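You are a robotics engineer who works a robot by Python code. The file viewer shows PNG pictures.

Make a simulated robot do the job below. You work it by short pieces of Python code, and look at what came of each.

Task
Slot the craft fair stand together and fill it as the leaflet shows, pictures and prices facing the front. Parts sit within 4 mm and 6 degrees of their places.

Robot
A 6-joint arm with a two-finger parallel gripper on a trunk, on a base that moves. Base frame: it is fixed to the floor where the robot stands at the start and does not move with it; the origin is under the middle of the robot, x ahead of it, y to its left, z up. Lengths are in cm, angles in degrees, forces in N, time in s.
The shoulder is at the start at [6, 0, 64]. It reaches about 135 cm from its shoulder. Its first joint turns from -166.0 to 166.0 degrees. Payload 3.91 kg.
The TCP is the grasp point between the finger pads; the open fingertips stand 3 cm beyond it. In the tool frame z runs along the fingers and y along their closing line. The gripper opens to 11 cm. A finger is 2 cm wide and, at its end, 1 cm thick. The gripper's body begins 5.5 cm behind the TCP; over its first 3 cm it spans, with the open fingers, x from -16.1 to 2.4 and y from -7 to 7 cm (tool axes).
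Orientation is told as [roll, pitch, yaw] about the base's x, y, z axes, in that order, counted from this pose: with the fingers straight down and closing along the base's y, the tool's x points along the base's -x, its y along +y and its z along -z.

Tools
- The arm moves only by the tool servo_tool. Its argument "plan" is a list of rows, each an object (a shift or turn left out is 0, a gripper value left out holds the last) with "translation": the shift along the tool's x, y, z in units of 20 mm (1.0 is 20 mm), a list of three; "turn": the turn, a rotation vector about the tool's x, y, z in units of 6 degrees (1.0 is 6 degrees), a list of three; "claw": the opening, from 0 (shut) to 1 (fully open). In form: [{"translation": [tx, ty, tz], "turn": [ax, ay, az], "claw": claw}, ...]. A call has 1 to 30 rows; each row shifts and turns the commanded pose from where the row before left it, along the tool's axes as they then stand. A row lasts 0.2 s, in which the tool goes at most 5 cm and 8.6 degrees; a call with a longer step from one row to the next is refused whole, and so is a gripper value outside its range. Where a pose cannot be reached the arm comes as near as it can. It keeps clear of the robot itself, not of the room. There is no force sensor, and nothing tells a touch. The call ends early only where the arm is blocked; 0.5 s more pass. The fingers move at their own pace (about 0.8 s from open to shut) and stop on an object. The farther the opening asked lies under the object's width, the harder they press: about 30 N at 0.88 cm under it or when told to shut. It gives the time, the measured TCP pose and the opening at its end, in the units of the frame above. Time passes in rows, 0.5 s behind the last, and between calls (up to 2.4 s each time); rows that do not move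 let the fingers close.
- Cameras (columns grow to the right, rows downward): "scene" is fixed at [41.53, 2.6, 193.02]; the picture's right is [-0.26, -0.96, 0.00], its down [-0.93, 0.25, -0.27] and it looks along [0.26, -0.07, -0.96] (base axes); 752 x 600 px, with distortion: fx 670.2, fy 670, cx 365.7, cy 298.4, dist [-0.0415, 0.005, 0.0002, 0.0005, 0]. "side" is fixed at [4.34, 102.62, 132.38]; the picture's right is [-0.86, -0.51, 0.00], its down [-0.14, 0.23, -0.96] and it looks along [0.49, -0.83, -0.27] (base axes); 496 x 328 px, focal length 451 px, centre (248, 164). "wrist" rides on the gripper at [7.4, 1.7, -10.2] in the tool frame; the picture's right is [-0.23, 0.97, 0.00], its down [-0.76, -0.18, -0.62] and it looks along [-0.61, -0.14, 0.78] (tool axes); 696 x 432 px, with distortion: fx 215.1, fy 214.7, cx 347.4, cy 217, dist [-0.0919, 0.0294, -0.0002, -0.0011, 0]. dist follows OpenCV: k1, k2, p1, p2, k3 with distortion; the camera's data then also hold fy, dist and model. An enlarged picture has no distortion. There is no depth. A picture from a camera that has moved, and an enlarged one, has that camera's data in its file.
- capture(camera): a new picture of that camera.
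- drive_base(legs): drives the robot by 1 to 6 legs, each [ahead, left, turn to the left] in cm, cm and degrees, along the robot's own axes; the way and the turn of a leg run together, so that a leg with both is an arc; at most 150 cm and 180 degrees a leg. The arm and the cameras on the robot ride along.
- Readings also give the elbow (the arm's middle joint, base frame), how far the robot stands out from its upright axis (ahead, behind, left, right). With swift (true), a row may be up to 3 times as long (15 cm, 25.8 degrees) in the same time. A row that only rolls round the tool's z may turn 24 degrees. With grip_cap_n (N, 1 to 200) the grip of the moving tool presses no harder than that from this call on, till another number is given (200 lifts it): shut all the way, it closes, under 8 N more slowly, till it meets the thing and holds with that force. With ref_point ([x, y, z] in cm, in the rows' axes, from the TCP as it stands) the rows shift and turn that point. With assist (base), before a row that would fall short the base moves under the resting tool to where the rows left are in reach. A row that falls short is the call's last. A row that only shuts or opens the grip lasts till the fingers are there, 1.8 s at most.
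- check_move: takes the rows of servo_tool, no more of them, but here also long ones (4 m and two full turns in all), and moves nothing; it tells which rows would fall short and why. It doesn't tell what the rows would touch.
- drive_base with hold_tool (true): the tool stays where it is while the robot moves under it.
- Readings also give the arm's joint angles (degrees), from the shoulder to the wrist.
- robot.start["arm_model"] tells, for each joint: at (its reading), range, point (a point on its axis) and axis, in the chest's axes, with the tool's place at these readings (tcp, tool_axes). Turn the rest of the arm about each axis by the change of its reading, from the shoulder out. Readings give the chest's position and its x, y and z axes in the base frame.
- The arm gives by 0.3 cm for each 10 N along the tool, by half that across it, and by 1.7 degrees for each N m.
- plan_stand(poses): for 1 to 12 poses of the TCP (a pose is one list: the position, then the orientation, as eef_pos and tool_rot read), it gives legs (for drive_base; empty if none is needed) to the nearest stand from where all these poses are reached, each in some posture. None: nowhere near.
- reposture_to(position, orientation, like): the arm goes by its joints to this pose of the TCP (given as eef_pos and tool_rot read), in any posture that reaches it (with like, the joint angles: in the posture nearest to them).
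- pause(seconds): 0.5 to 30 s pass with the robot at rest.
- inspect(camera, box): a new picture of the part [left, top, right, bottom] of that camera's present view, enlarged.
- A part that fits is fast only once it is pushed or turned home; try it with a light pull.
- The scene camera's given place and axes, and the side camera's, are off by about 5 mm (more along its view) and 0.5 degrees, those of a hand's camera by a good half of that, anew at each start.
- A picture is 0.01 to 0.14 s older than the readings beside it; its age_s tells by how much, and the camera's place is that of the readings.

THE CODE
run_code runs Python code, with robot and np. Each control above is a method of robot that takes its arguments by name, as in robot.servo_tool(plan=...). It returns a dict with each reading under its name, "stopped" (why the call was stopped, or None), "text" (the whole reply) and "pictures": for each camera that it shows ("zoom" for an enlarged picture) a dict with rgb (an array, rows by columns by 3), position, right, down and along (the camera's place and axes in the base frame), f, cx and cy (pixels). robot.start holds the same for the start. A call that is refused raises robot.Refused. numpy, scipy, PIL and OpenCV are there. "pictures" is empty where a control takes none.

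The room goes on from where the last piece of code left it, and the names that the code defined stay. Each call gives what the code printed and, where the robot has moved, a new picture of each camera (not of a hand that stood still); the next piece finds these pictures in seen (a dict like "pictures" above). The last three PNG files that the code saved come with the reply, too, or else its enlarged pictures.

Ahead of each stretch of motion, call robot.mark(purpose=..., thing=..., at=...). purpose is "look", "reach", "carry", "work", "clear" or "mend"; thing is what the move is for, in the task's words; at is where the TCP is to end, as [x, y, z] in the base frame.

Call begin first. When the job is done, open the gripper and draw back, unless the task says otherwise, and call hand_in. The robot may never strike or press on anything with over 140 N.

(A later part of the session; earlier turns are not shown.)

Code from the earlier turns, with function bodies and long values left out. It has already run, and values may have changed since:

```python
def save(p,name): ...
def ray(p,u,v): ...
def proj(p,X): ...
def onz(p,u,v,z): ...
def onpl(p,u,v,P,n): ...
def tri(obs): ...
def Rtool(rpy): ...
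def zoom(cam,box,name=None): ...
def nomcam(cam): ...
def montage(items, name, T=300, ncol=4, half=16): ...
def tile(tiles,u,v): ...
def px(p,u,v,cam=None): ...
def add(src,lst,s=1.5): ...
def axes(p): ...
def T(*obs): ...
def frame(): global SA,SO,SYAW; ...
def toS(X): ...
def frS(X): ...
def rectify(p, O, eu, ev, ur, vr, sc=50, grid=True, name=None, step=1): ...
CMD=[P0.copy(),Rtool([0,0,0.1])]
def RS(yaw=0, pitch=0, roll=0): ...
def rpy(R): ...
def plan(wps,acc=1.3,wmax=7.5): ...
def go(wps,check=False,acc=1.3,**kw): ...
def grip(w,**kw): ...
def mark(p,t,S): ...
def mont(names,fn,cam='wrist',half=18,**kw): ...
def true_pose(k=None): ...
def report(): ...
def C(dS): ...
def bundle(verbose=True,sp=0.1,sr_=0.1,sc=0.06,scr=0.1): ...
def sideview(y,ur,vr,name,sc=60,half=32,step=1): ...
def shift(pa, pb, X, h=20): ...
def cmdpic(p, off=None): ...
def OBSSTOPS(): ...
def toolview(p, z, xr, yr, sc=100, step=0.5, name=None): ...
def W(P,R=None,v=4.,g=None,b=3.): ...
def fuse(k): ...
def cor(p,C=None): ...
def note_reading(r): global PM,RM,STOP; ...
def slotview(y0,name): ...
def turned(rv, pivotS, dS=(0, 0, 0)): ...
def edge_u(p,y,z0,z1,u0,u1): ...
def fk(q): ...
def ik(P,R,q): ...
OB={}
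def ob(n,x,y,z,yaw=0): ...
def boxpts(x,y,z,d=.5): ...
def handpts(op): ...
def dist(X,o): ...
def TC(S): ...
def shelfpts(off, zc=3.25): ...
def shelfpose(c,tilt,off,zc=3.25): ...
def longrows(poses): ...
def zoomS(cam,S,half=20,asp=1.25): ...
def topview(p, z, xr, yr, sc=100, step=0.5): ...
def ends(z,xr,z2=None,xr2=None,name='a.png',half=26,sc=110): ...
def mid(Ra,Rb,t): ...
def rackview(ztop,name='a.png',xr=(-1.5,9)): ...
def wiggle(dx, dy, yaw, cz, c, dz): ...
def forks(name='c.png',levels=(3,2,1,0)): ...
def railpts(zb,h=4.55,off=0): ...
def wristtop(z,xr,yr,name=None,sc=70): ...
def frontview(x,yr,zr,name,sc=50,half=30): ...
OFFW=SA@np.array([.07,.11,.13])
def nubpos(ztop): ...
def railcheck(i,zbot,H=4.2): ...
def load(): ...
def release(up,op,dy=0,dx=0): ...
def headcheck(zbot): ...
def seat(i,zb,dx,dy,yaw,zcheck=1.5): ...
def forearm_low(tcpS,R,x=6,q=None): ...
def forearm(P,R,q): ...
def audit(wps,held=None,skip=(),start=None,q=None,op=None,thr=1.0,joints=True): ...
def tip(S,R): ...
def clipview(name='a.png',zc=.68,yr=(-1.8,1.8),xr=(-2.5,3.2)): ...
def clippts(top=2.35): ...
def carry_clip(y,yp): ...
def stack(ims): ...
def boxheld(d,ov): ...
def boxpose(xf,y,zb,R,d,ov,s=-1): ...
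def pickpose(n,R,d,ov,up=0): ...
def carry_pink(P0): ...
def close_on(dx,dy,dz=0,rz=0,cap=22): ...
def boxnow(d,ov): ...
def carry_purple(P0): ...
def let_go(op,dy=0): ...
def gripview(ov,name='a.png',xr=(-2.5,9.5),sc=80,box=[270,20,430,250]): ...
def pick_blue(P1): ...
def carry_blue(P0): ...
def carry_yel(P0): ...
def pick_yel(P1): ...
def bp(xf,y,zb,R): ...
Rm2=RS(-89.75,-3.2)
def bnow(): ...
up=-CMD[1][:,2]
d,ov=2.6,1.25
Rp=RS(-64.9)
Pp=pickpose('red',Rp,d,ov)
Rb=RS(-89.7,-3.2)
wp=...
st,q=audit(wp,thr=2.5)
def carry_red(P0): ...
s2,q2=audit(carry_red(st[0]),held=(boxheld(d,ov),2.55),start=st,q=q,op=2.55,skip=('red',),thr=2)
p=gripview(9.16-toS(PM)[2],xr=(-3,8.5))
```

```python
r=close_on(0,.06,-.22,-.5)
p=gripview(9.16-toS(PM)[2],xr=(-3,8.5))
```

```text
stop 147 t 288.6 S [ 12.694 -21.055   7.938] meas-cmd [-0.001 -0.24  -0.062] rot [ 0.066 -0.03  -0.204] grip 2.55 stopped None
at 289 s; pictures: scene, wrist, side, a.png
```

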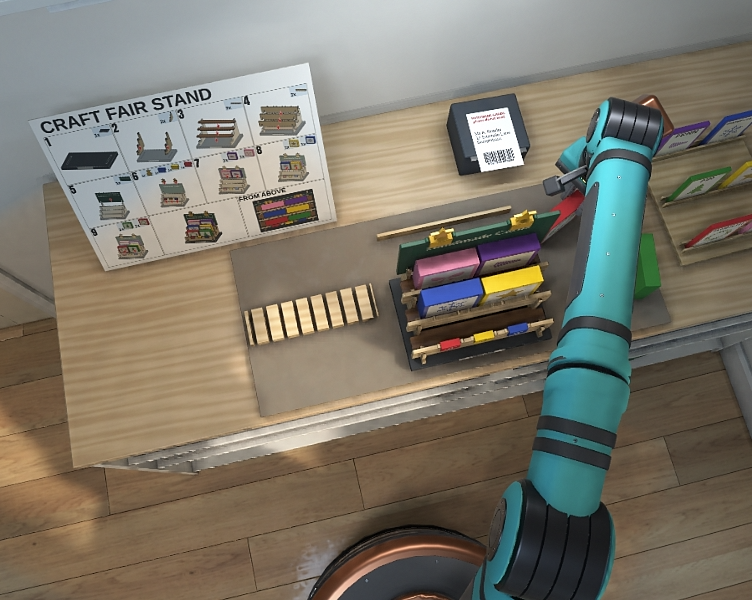

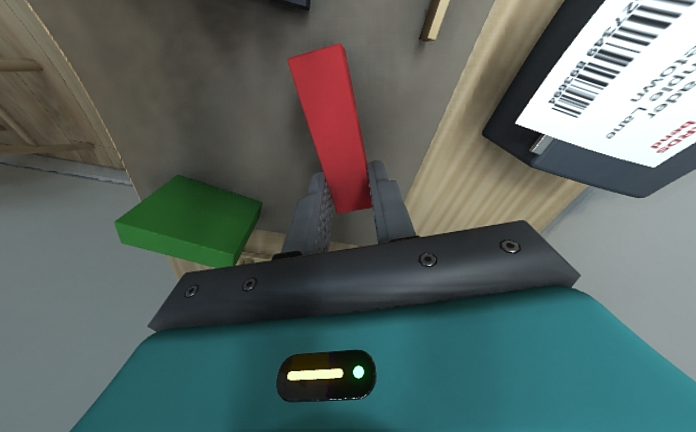

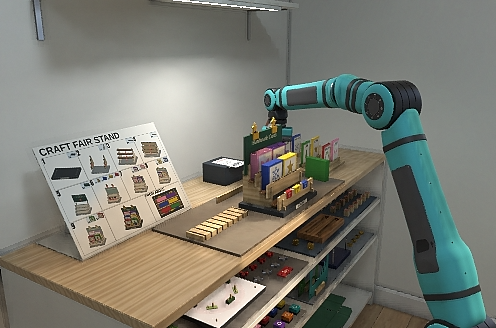

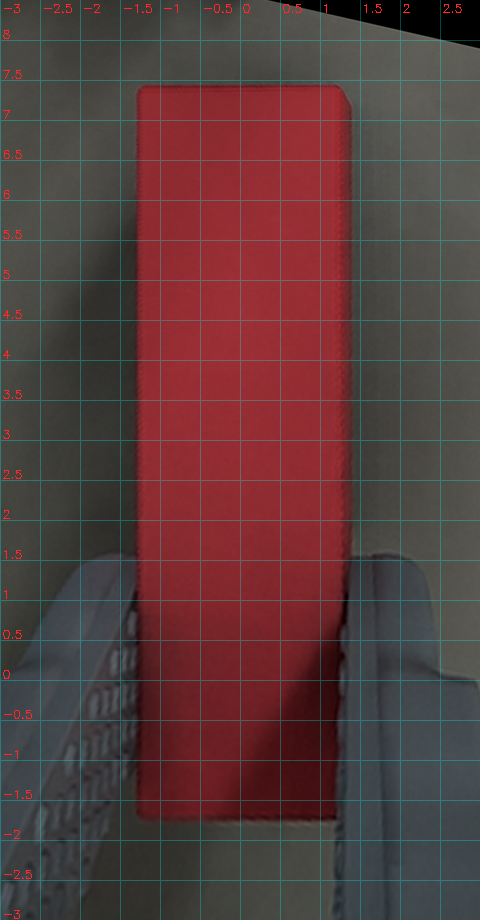

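```python
d,ov=2.85,1.22
del OB['red']
mark('carry','red box',[-4.3,1.95,11.55])
w=carry_red(CMD[0]);w[-1]=W(boxpose(-5.22,4.7,5.3,Rb,d,ov),v=1.0)
_=audit(w,held=(boxheld(d,ov),2.55),thr=1.3,joints=False)
r=go(w);X=boxnow(d,ov)
p=gripview(ov,xr=(-3,8.5))
p=zoomS('side',[-4,4,8],half=28,asp=1.3);save(p['rgb'],'b.png')
a=wristtop(7.42,(-7.5,-1),(-6,13),'c.png',sc=60)
```

```text
20 rows; near: [('held/mat', 0.18, 0.0), ('held/rail1', 0.32, 20.0), ('held/forkL1a', 0.39, 20.0), ('held/pred', 0.58, 20.0), ('held/pyel', 0.59, 20.0), ('held/rail0', 0.63, 20.0), ('held/forkL1c', 0.69, 20.0), ('held/table', 0.8, 0.0), ('f+/pbluebox', 0.89, 20.0), ('held/forkL1b', 1.11, 20.0), ('held/sh1', 1.23, 20.0), ('f+/pyelbox', 1.25, 20.0)]
stop 148 t 293.0 S [-4.348  1.725 14.949] meas-cmd [ 0.198 -0.022 -0.008] rot [ 0.227  0.091 -0.273] grip 2.55 stopped None
top   [[-5.54, -0.02, 13.09], [-5.54, 9.18, 13.13], [-2.96, -0.02, 13.23], [-2.97, 9.18, 13.27]]
bottom [[-5.11, 0.01, 5.16], [-5.11, 9.21, 5.19], [-2.53, 0.01, 5.3], [-2.54, 9.21, 5.33]]
at 293 s; pictures: scene, wrist, side, a.png, b.png, c.png
```

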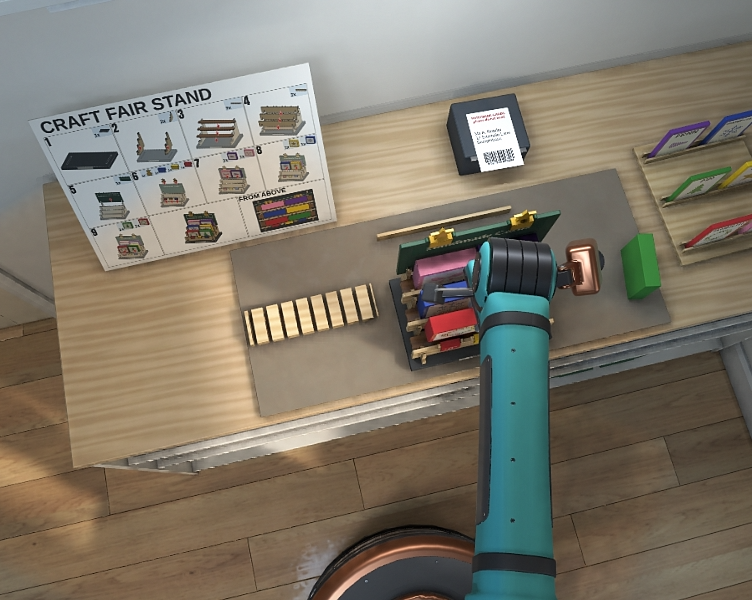

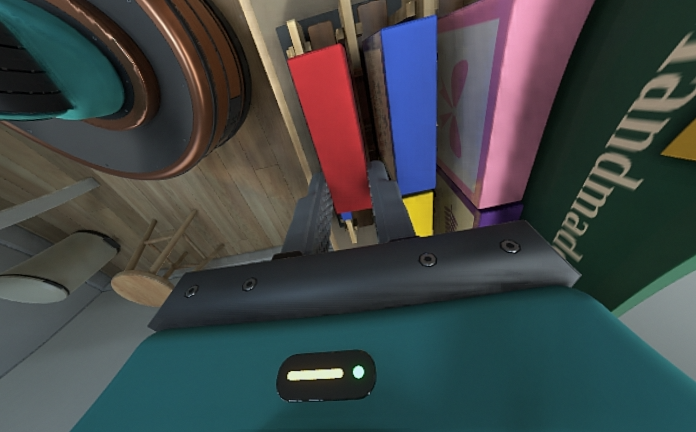

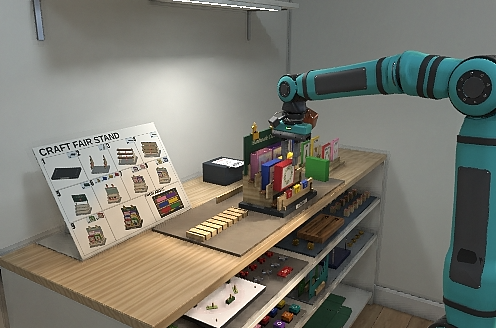

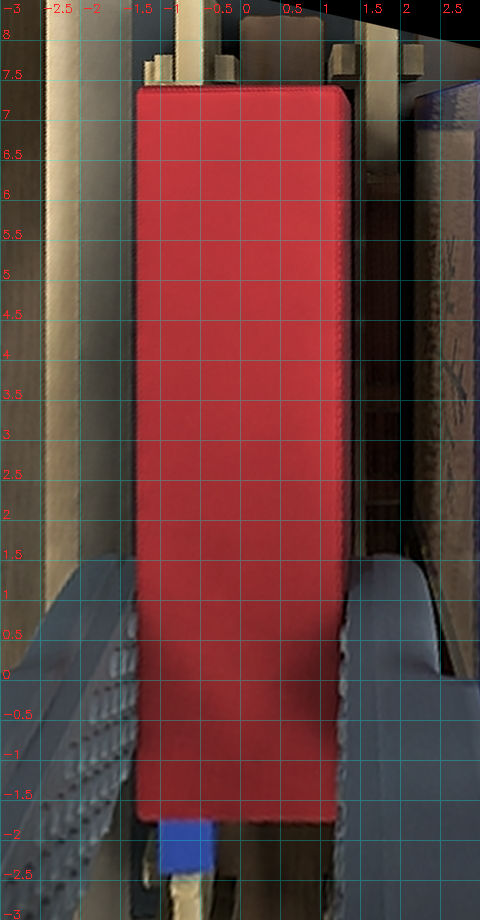

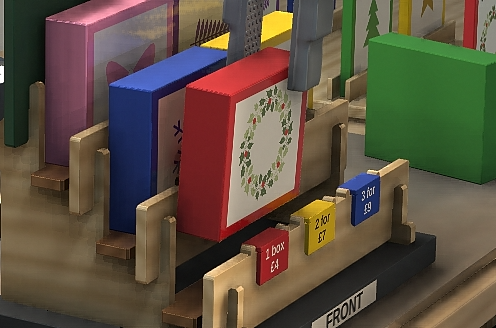

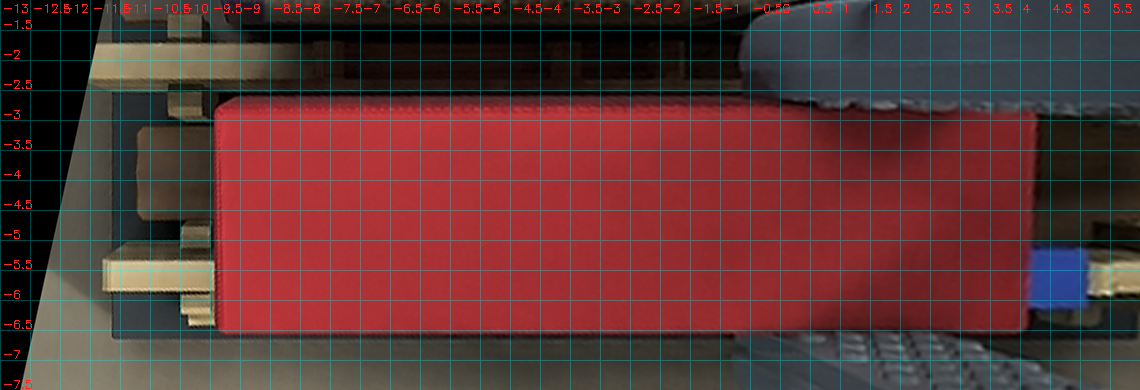

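```python
w3=[W(boxpose(-5.16,4.85,4.5,Rb,d,ov),v=.6,b=.2),W(boxpose(-5.14,4.85,2.4,Rb,d,ov),v=1.0,b=.2),W(boxpose(-5.14,4.85,1.82,Rb,d,ov),v=.4)]
r=go(w3);X=boxnow(d,ov);print(load())
p=zoomS('side',[-4,3,6],half=28,asp=1.3);save(p['rgb'],'b.png')
p=gripview(ov,xr=(-3,8.5))
```

```text
stop 149 t 294.7 S [-4.331  1.931 11.614] meas-cmd [0.134 0.034 0.137] rot [ 0.229  0.115 -0.265] grip 2.55 stopped None
top   [[-5.52, 0.19, 9.76], [-5.53, 9.39, 9.79], [-2.95, 0.19, 9.9], [-2.95, 9.39, 9.93]]
bottom [[-5.09, 0.22, 1.82], [-5.1, 9.42, 1.86], [-2.52, 0.22, 1.96], [-2.52, 9.42, 2.0]]
(np.float64(0.006941636035421084), array([ 0.229,  0.115, -0.265]))
at 295 s; pictures: scene, wrist, side, b.png, a.png
```

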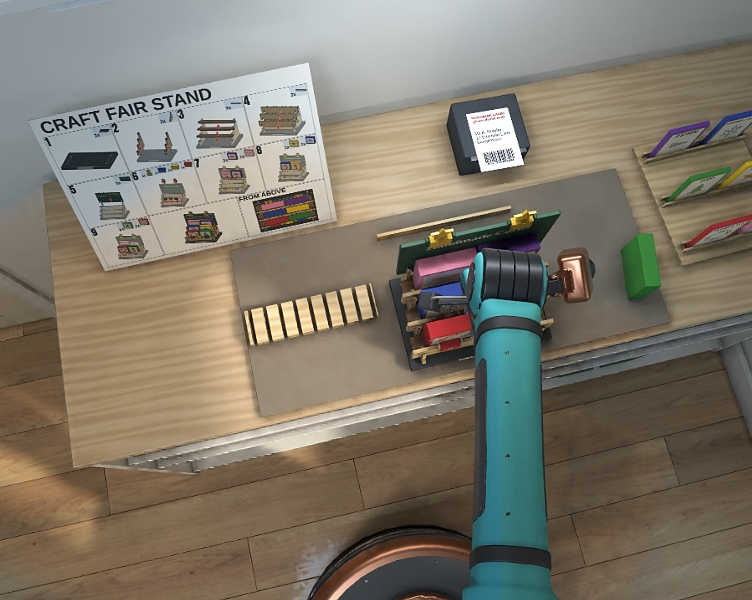

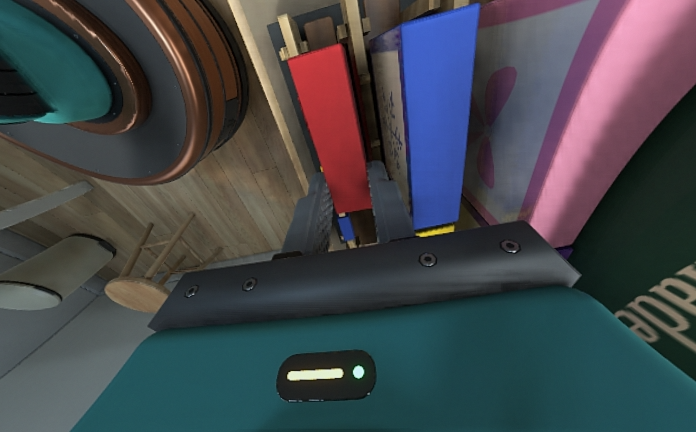

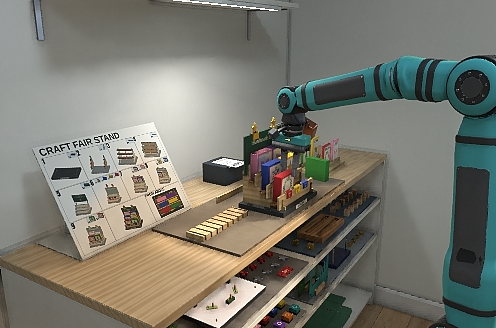

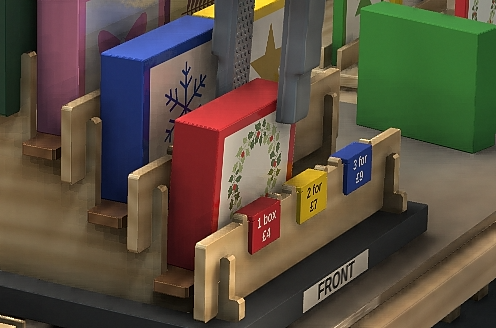

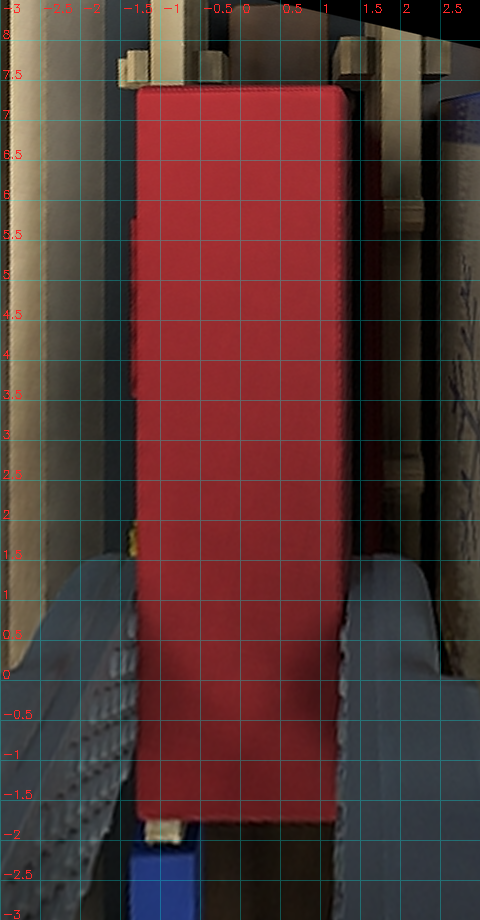

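```python
d,ov=-1.5,1.2
Rp=RS(-10.9);Pp=pickpose('green',Rp,d,ov);print(toS(Pp+OFFW))
up=-CMD[1][:,2];P1=CMD[0]-CMD[1][:,1]*.1
def pick_green(P1):
    return [W(P1+up*1.8,v=.6,b=.5),W(P1+up*5+SA@np.array([-.8,0,0]),v=2,b=1),W(TC([-8,-10,18.5]),mid(Rb,Rp,.2),v=3.5,g=3.5,b=4),W(TC([-3,-27,18]),Rp,g=4.2,b=3.5),W(Pp+[0,0,5],v=3,b=1.5),W(Pp,v=1.8)]
st,q=audit(pick_green(P1),op=3.05,thr=2.2,start=(P1,CMD[1]))
ob('predbox',(-5.1,-2.5),(.22,9.42),(1.8,9.75))
def carry_green(P0):
    return [W(P0+[0,0,3],v=1.3,b=1),W(P0+SA@np.array([-1,1,11]),mid(Rp,Rb,.25),v=3.3,b=3),W(TC([-8.5,-15,18.5]),mid(Rp,Rb,.85),v=3.8,b=4),W(boxpose(-7.3,-5.6,7.6,Rb,d,ov),Rb,v=3.5,b=1.5),W(boxpose(-5.7,-4.85,6.6,Rb,d,ov),v=2,b=.6),W(boxpose(-5.24,-4.75,5.35,Rb,d,ov),v=1.0)]
s2,q2=audit(carry_green(st[0]),held=(boxheld(d,ov),2.55),start=st,q=q,op=2.55,skip=('green',),thr=2)
s3,q3=audit([W(boxpose(-5.1,-4.8,4.7,Rb,d,ov),v=1),W(boxpose(-5.1,-4.8,1.8,Rb,d,ov),v=1)],held=(boxheld(d,ov),2.55),start=s2,q=q2,op=2.55,skip=('green',),thr=1.)
mark('clear','red box',[-5.5,1.9,16.6])
r=let_go(3.05,-.1)
w=pick_green(CMD[0])
r=go(w[:2])
a=wristtop(9.75,(-7,2),(-1.5,11),'a.png',sc=70)
```

```text
[ -1.511 -29.457   7.96 ]
23 rows; near: [('f+/pbluebox', 0.3, 0.0), ('f+/green', 0.79, 22.0), ('f-/green', 0.8, 22.0), ('f+/rail1', 0.92, 0.0), ('f+/pyelbox', 1.17, 0.0), ('lamp/cardrack', 1.9, 23.0), ('body/cardrack', 2.06, 23.0)]
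  q end [ 42.  18.   0.  86.   0.  77. -29.] min [ 20.  -3.   0.  80.   0.  73. -29.] max [ 42.  18.   0. 105.   2.  85.  71.] maxstep [3. 2. 0. 2. 0. 2. 9.]
20 rows; near: [('held/mat', -0.01, 0.0), ('held/forkR1a', 0.31, 19.0), ('held/rail1', 0.34, 20.0), ('held/predbox', 0.36, 20.0), ('held/table', 0.61, 0.0), ('held/pyel', 0.62, 20.0), ('held/pblue', 0.63, 20.0), ('held/rail0', 0.66, 20.0), ('held/forkR1c', 0.7, 20.0), ('f+/pyelbox', 0.78, 20.0), ('held/forkR1b', 1.07, 20.0), ('held/sh1', 1.28, 20.0)]
  q end [ 25.  -0.   0. 100.   1.  77.  66.] min [ 25.  -2.   0.  79.   0.  77. -29.] max [ 42.  18.   0. 100.   2.  86.  66.] maxstep [3. 2. 0. 3. 0. 2. 8.]
4 rows; near: [('held/sh0', -0.0, 4.0), ('held/sh0t', 0.02, 4.0), ('held/pyel', 0.07, 4.0), ('held/pblue', 0.09, 4.0), ('held/rail1', 0.2, 2.3), ('f+/pyelbox', 0.27, 3.0), ('held/forkR0b', 0.3, 2.3), ('held/forkR1a', 0.31, 1.0), ('held/rail0', 0.35, 3.7), ('held/predbox', 0.36, 0.0), ('held/forkR1c', 0.37, 4.0), ('held/forkR0c', 0.66, 4.0)]
  q end [ 25.   0.   0. 103.   1.  73.  66.] min [ 25.  -0.   0. 100.   1.  73.  66.] max [ 25.   0.   0. 103.   1.  77.  66.] maxstep [0. 0. 0. 1. 0. 1. 0.]
stop 150 t 295.4 S [-4.404  1.979 11.552] meas-cmd [0.161 0.083 0.08 ] rot [ 0.137 -0.195 -0.249] grip 3.01 stopped None
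stop 151 t 297.0 S [-5.507  2.006 16.395] meas-cmd [ 0.138  0.11  -0.069] rot [ 0.081 -0.232 -0.232] grip 3.01 stopped None
at 297 s; pictures: scene, wrist, side, a.png
```

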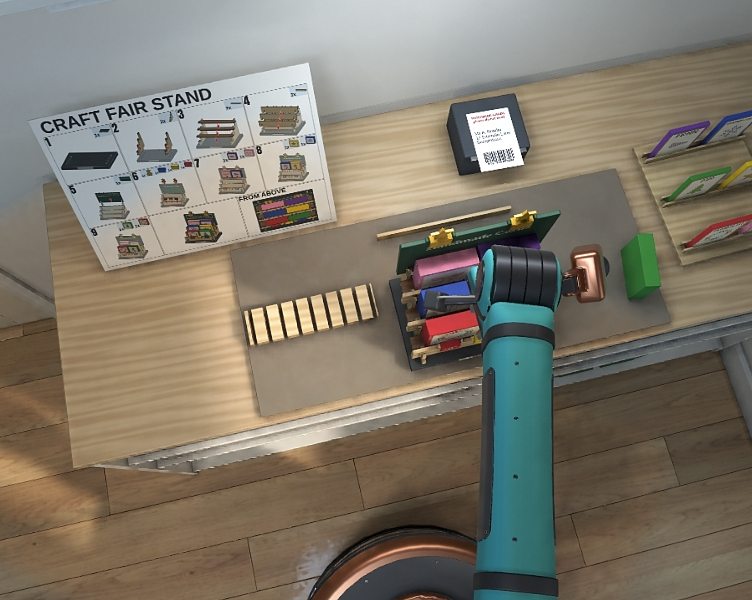

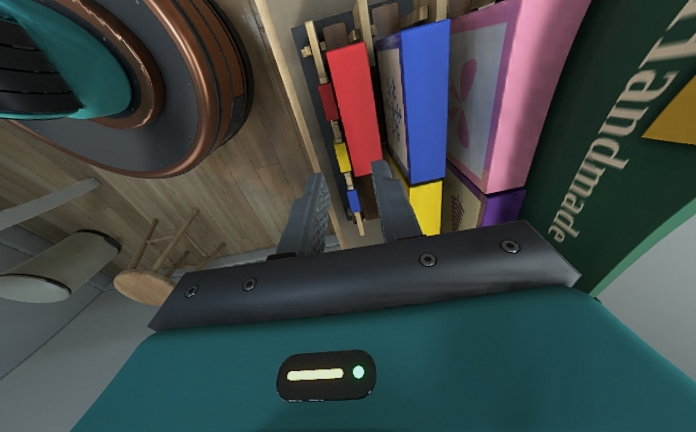

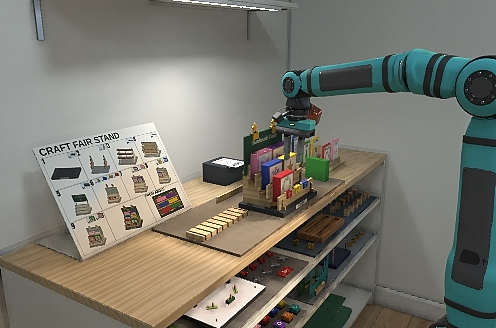

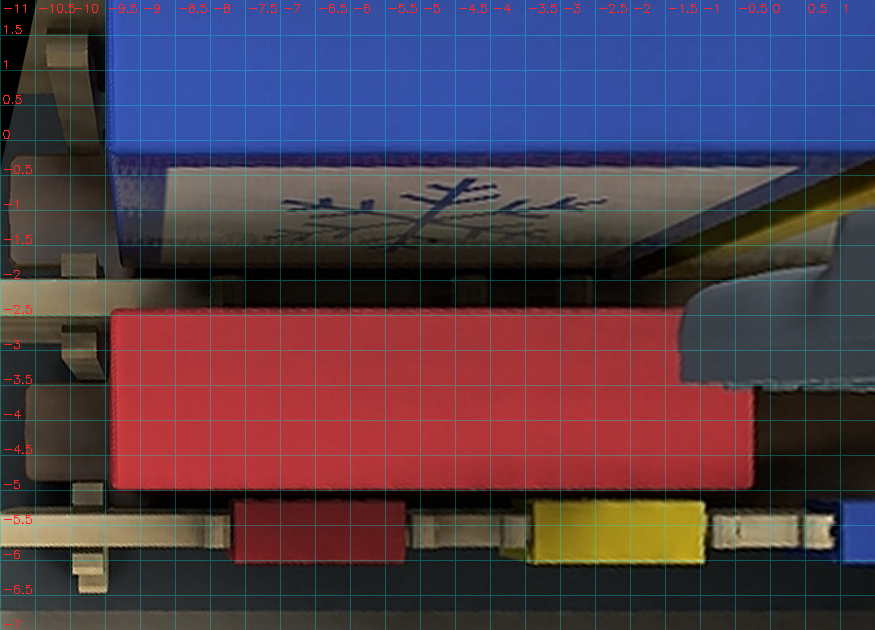

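```python
ob('predbox',(-5.0,-2.41),(.24,9.43),(1.8,9.75))
mark('reach','green box',toS(Pp+OFFW))
r=go(w[2:])
p=gripview(9.16-toS(PM)[2],xr=(-6,4.5),box=[280,90,420,260])
```

```text
stop 152 t 301.2 S [ -1.5   -29.399   7.914] meas-cmd [0.081 0.168 0.084] rot [-0.047 -0.094 -0.242] grip 4.23 stopped None
at 301 s; pictures: scene, wrist, side, a.png
```

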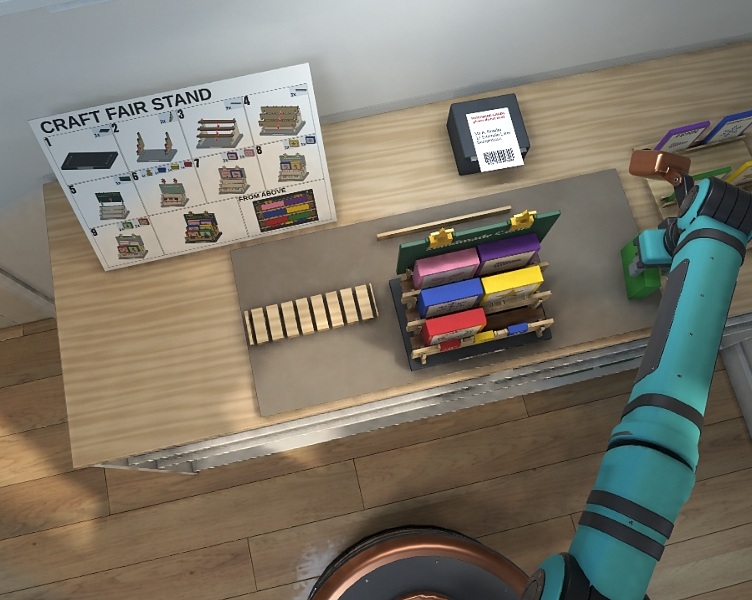

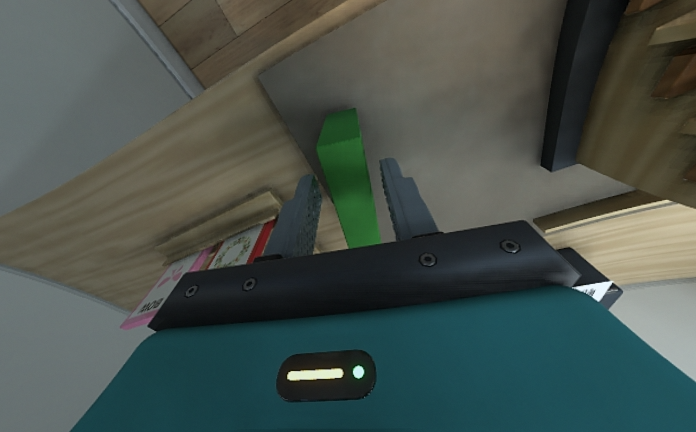

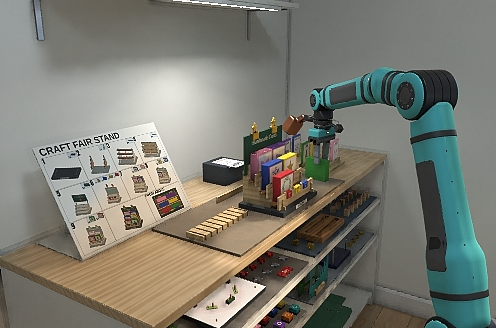

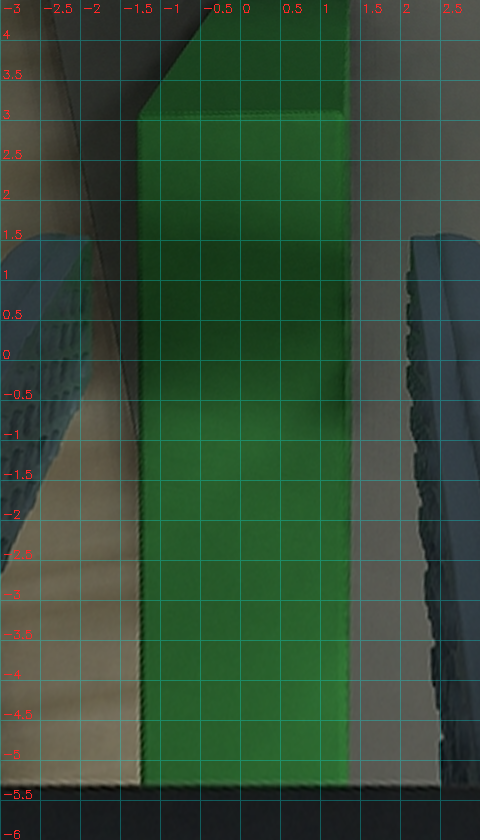

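```python
r=grip(0,grip_cap_n=22)
p=gripview(9.16-toS(PM)[2],xr=(-6,4.5),box=[280,90,420,260])
```

```text
stop 153 t 302.4 S [ -1.474 -29.39    7.872] meas-cmd [0.107 0.177 0.042] rot [-0.007 -0.002 -0.258] grip 2.52 stopped None
at 302 s; pictures: scene, wrist, side, a.png
```

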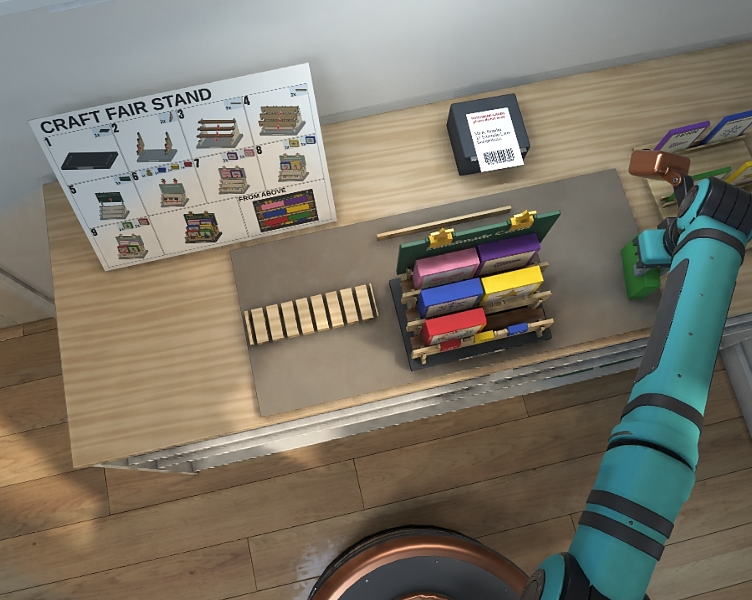

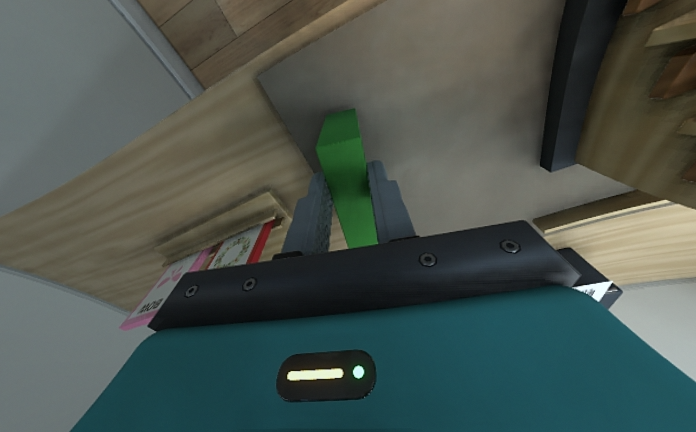

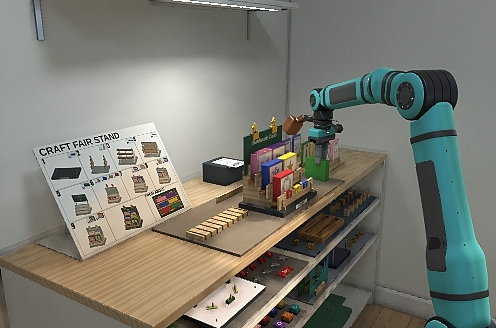

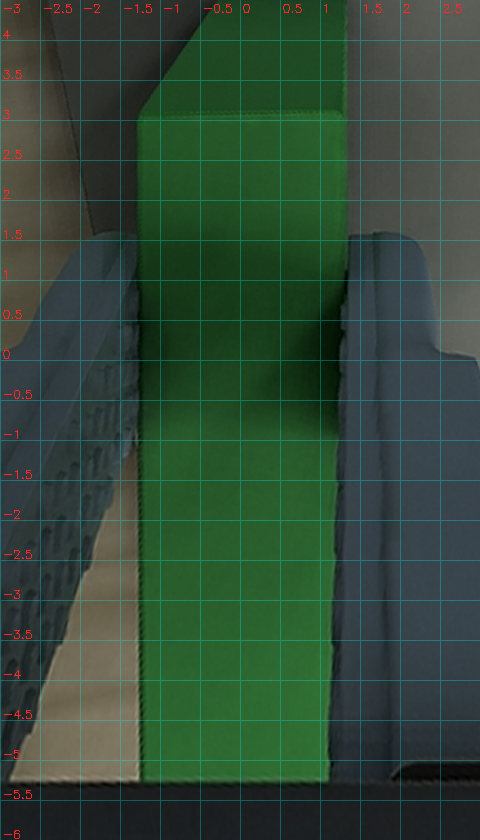

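```python
d,ov=-1.48,1.29
del OB['green']
mark('carry','green box',[-4.35,-3.3,11.5])
w=carry_green(CMD[0]);_=audit(w,held=(boxheld(d,ov),2.55),thr=1.3,joints=False)
r=go(w);X=boxnow(d,ov)
p=gripview(ov,xr=(-6,4.5),box=[280,90,420,260])
p=zoomS('side',[-4,-3,8],half=28,asp=1.3);save(p['rgb'],'b.png')
a=wristtop(9.75,(-7,-1),(-3,5),'c.png',sc=90)
```

```text
20 rows; near: [('held/mat', 0.08, 0.0), ('held/forkR1a', 0.31, 19.0), ('held/rail1', 0.34, 20.0), ('held/predbox', 0.38, 20.0), ('held/pyel', 0.62, 20.0), ('held/pblue', 0.63, 20.0), ('held/rail0', 0.66, 20.0), ('held/table', 0.7, 0.0), ('held/forkR1c', 0.7, 20.0), ('f+/pyelbox', 0.77, 20.0), ('held/forkR1b', 1.07, 20.0), ('held/sh1', 1.28, 20.0)]
stop 154 t 306.7 S [-4.332 -3.335 14.83 ] meas-cmd [ 0.252  0.038 -0.106] rot [0.232 0.229 0.036] grip 2.52 stopped None
top   [[-5.5, -9.42, 13.03], [-5.55, -0.22, 13.07], [-2.92, -9.4, 13.17], [-2.97, -0.2, 13.2]]
bottom [[-5.08, -9.38, 5.09], [-5.14, -0.18, 5.13], [-2.51, -9.37, 5.23], [-2.56, -0.17, 5.26]]
at 307 s; pictures: scene, wrist, side, a.png, b.png, c.png
```

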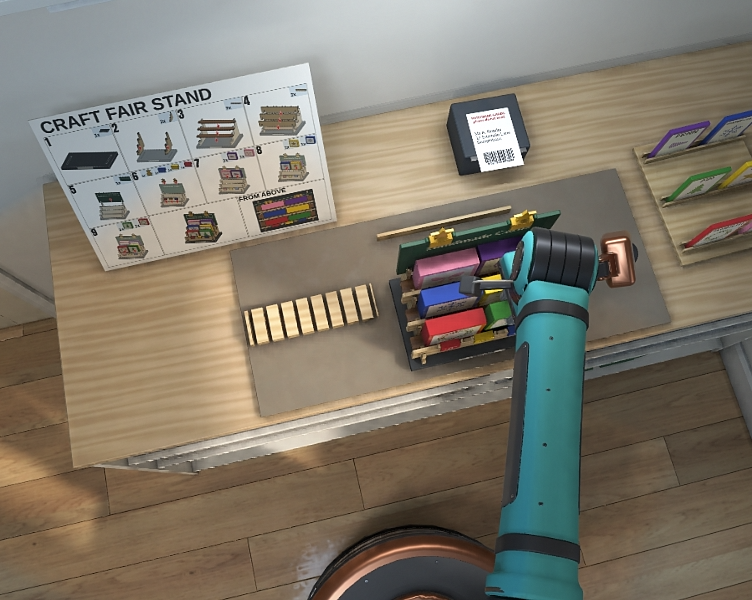

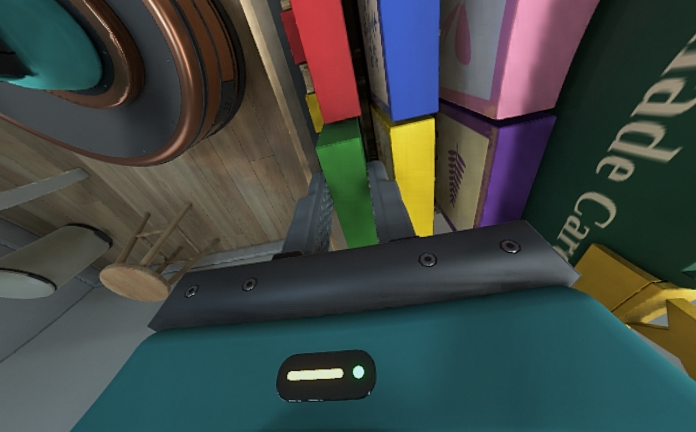

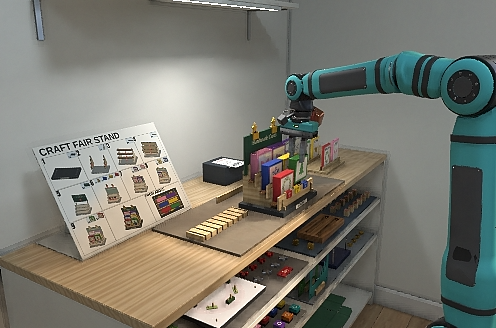

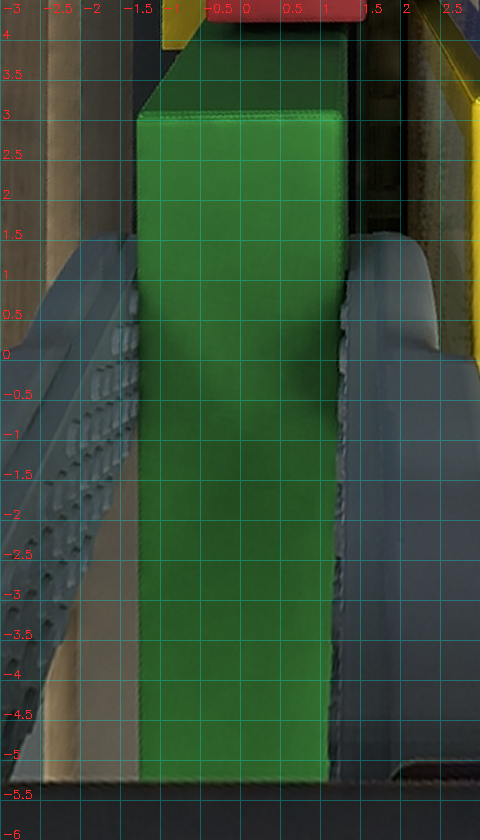

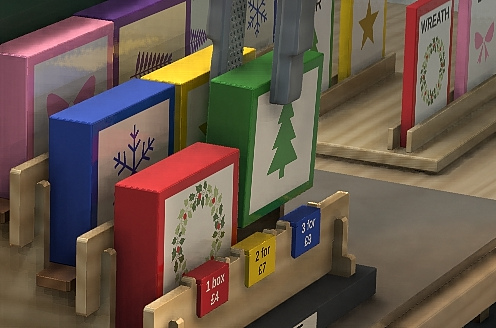

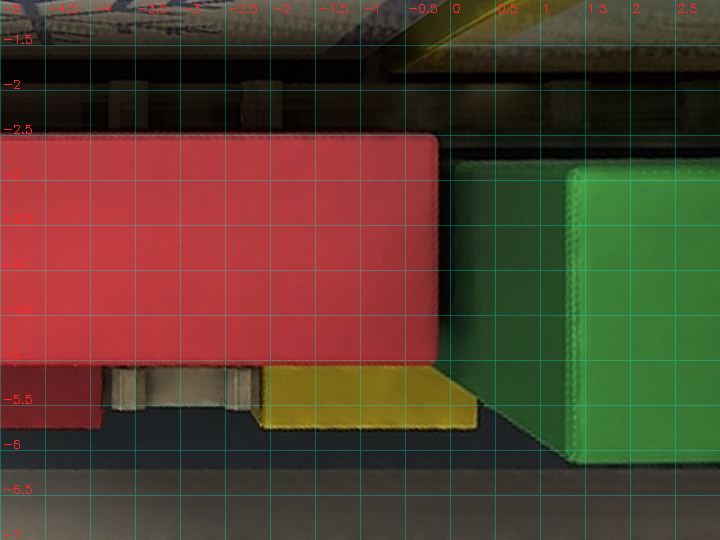

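```python
Rb2=RS(-89.85,-3.2)
w3=[W(boxpose(-5.2,-4.77,4.5,Rb2,d,ov),Rb2,v=.6,b=.2),W(boxpose(-5.21,-4.77,2.4,Rb2,d,ov),v=1.0,b=.2),W(boxpose(-5.21,-4.77,1.9,Rb2,d,ov),v=.4)]
r=go(w3);X=boxnow(d,ov);print(load())
p=zoomS('side',[-4,-2,6],half=28,asp=1.3);save(p['rgb'],'b.png')
a=wristtop(9.75,(-7,-1),(-8,4),'a.png',sc=80)
```

```text
stop 155 t 308.6 S [-4.375 -3.421 11.623] meas-cmd [ 0.175 -0.024  0.137] rot [-0.096  0.    -0.291] grip 2.52 stopped None
top   [[-5.58, -9.5, 9.85], [-5.56, -0.3, 9.84], [-3.01, -9.51, 10.0], [-2.98, -0.31, 9.98]]
bottom [[-5.14, -9.52, 1.92], [-5.12, -0.32, 1.9], [-2.56, -9.52, 2.06], [-2.54, -0.32, 2.04]]
(np.float64(0.0072181056862206106), array([-0.096,  0.   , -0.291]))
at 309 s; pictures: scene, wrist, side, b.png, a.png
```

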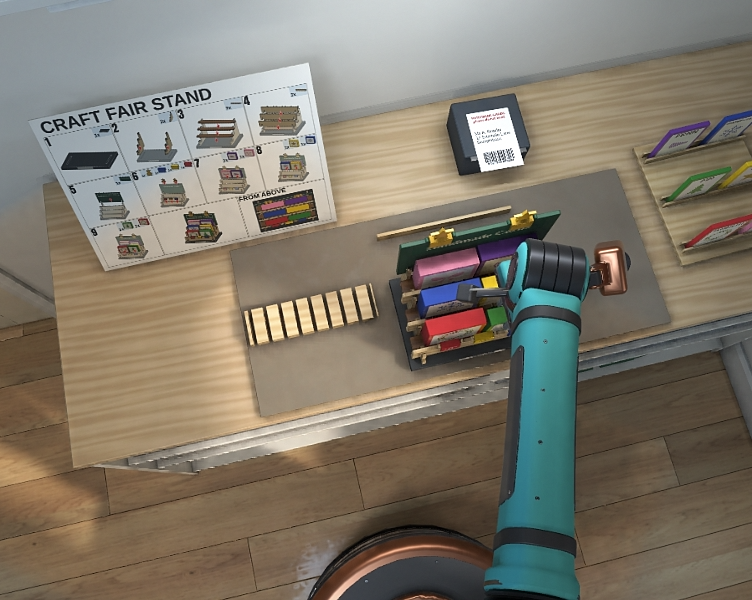

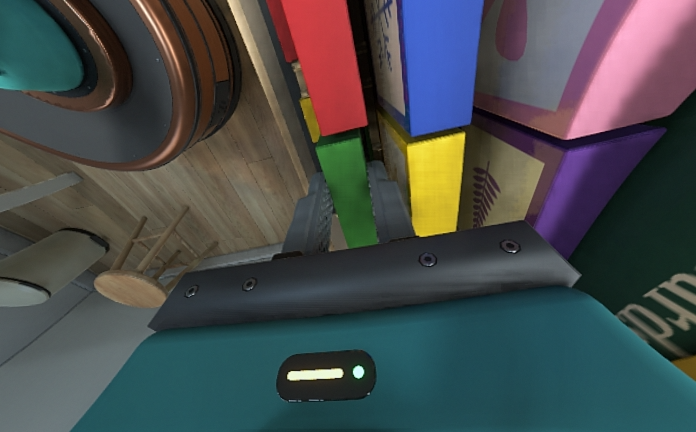

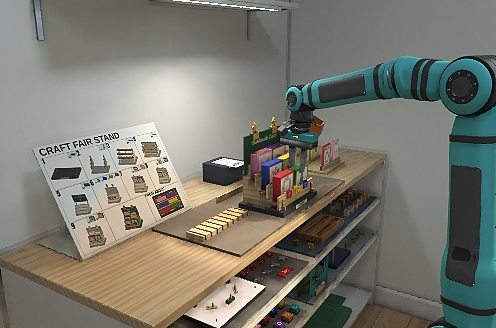

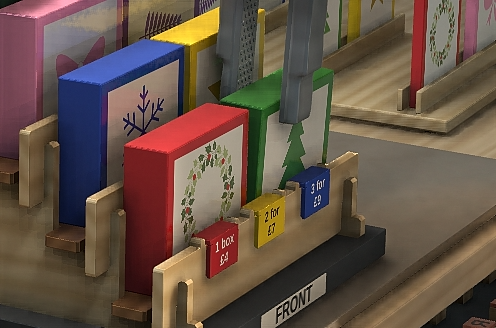

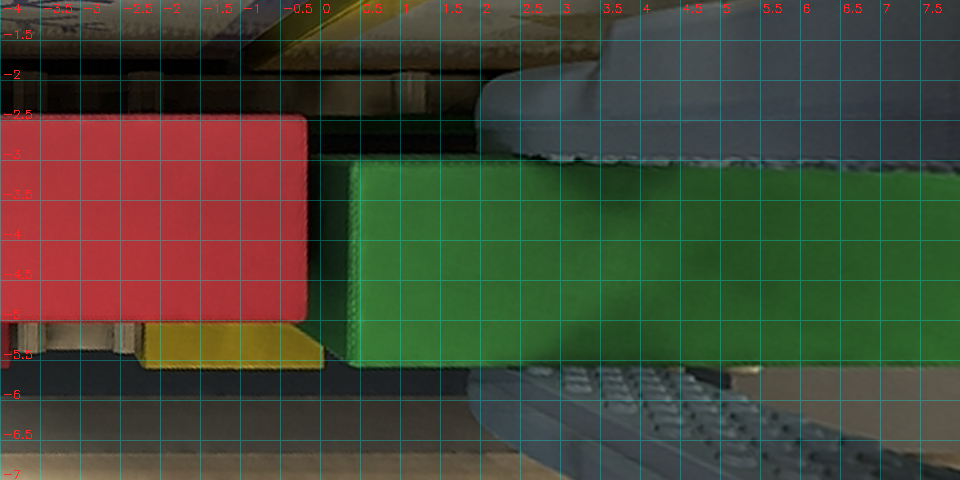

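```python
r=go([W(C([0,.08,-.12]),v=.3)]);X=boxnow(d,ov)
mark('clear','green box',[-16,-22,28])
r=let_go(3.05,-.2)
up=-CMD[1][:,2]
r=go([W(CMD[0]+up*1.8,v=.6,b=.5),W(CMD[0]+up*5+SA@np.array([-.8,0,0]),v=2)])
a=wristtop(9.75,(-7,-1),(-10,4),'a.png',sc=75)
p=zoomS('side',[-2,0,8],half=32,asp=1.3);save(p['rgb'],'b.png')
```

```text
stop 156 t 309.6 S [-4.393 -3.344 11.582] meas-cmd [ 0.157 -0.027  0.216] rot [-0.071  0.071 -0.276] grip 2.52 stopped None
top   [[-5.6, -9.42, 9.81], [-5.58, -0.22, 9.8], [-3.03, -9.43, 9.95], [-3.0, -0.23, 9.94]]
bottom [[-5.17, -9.44, 1.87], [-5.15, -0.24, 1.86], [-2.59, -9.44, 2.02], [-2.57, -0.24, 2.0]]
stop 157 t 310.8 S [-4.63  -3.3   11.236] meas-cmd [ 0.12   0.018 -0.118] rot [-0.032 -0.258 -0.275] grip 3.22 stopped None
stop 158 t 312.5 S [-5.762 -3.321 16.292] meas-cmd [ 0.067 -0.003 -0.054] rot [ 0.047 -0.138 -0.297] grip 3.04 stopped None
at 313 s; pictures: scene, wrist, side, a.png, b.png
```

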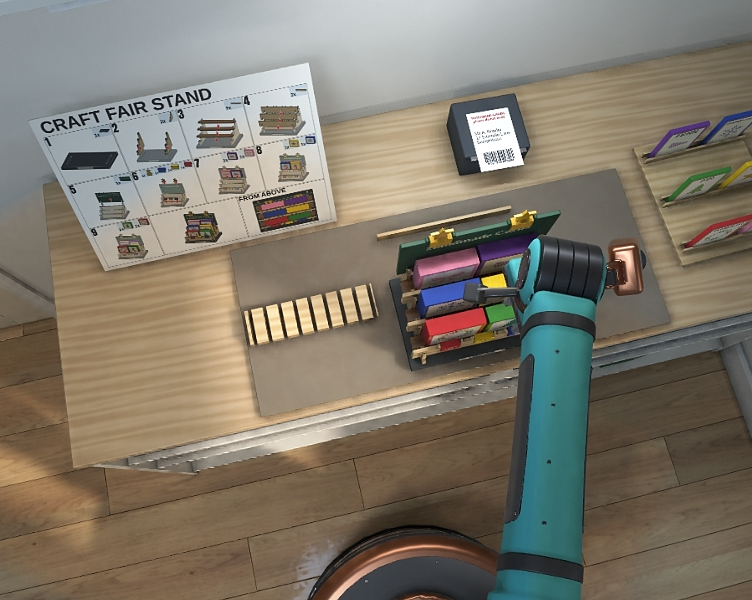

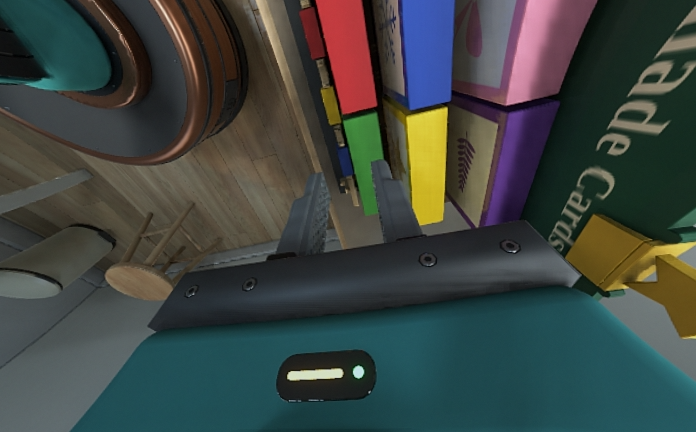

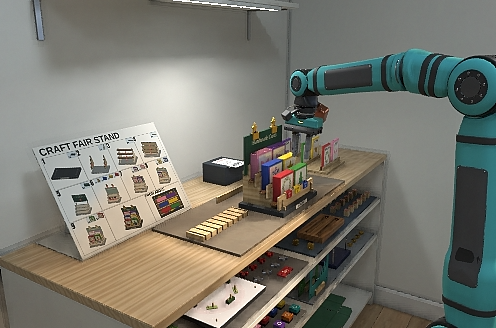

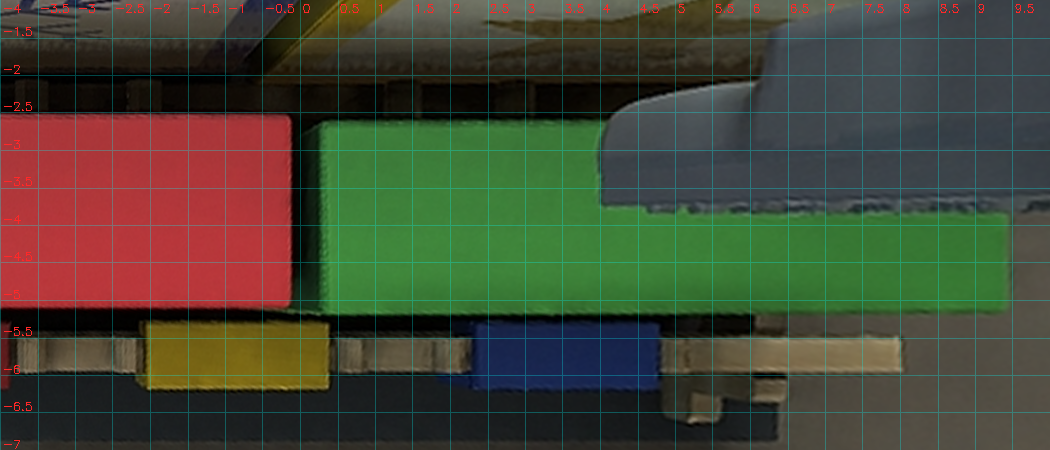

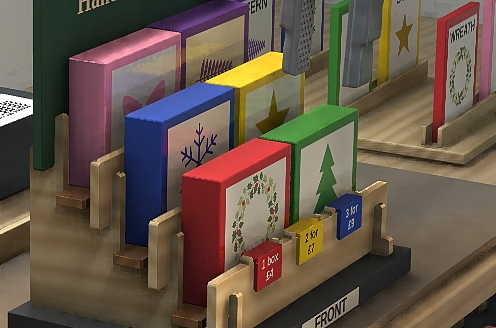

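```python
ob('pgreenbox',(-5.18,-2.6),(-9.44,-.25),(1.8,9.75))
w=[W(C([-3,-1,4]),v=2.5,b=2),W(TC([-17,-22,28]),RS(-90),g=8,v=4)]
_=audit(w,thr=2.5)
r=go(w)
p=zoomS('scene',[0,0,10],half=78,asp=1.25);save(p['rgb'],'a.png')
p2=zoomS('side',[0,0,11],half=55,asp=1.2);save(p2['rgb'],'b.png')
ims=[topview(p,z,(x-2.2,x+2.2),(-11,11),sc=50) for x,z in((4,15.75),(0,12.75),(-4,9.75))]
save(stack(ims),'c.png')
```

```text
10 rows; near: [('f+/pyelbox', 1.97, 0.0)]
  q end [46.  1.  0. 85.  0. 94. 45.] min [26. -4.  0. 85.  0. 78. 45.] max [ 46.   1.   0. 100.   1.  94.  66.] maxstep [4. 1. 0. 2. 0. 2. 3.]
stop 159 t 315.3 S [-17.041 -21.912  27.847] meas-cmd [ 0.029  0.198 -0.023] rot [-0.026 -0.092 -0.171] grip 8.06 stopped None
at 315 s; pictures: scene, wrist, side, a.png, b.png, c.png
```

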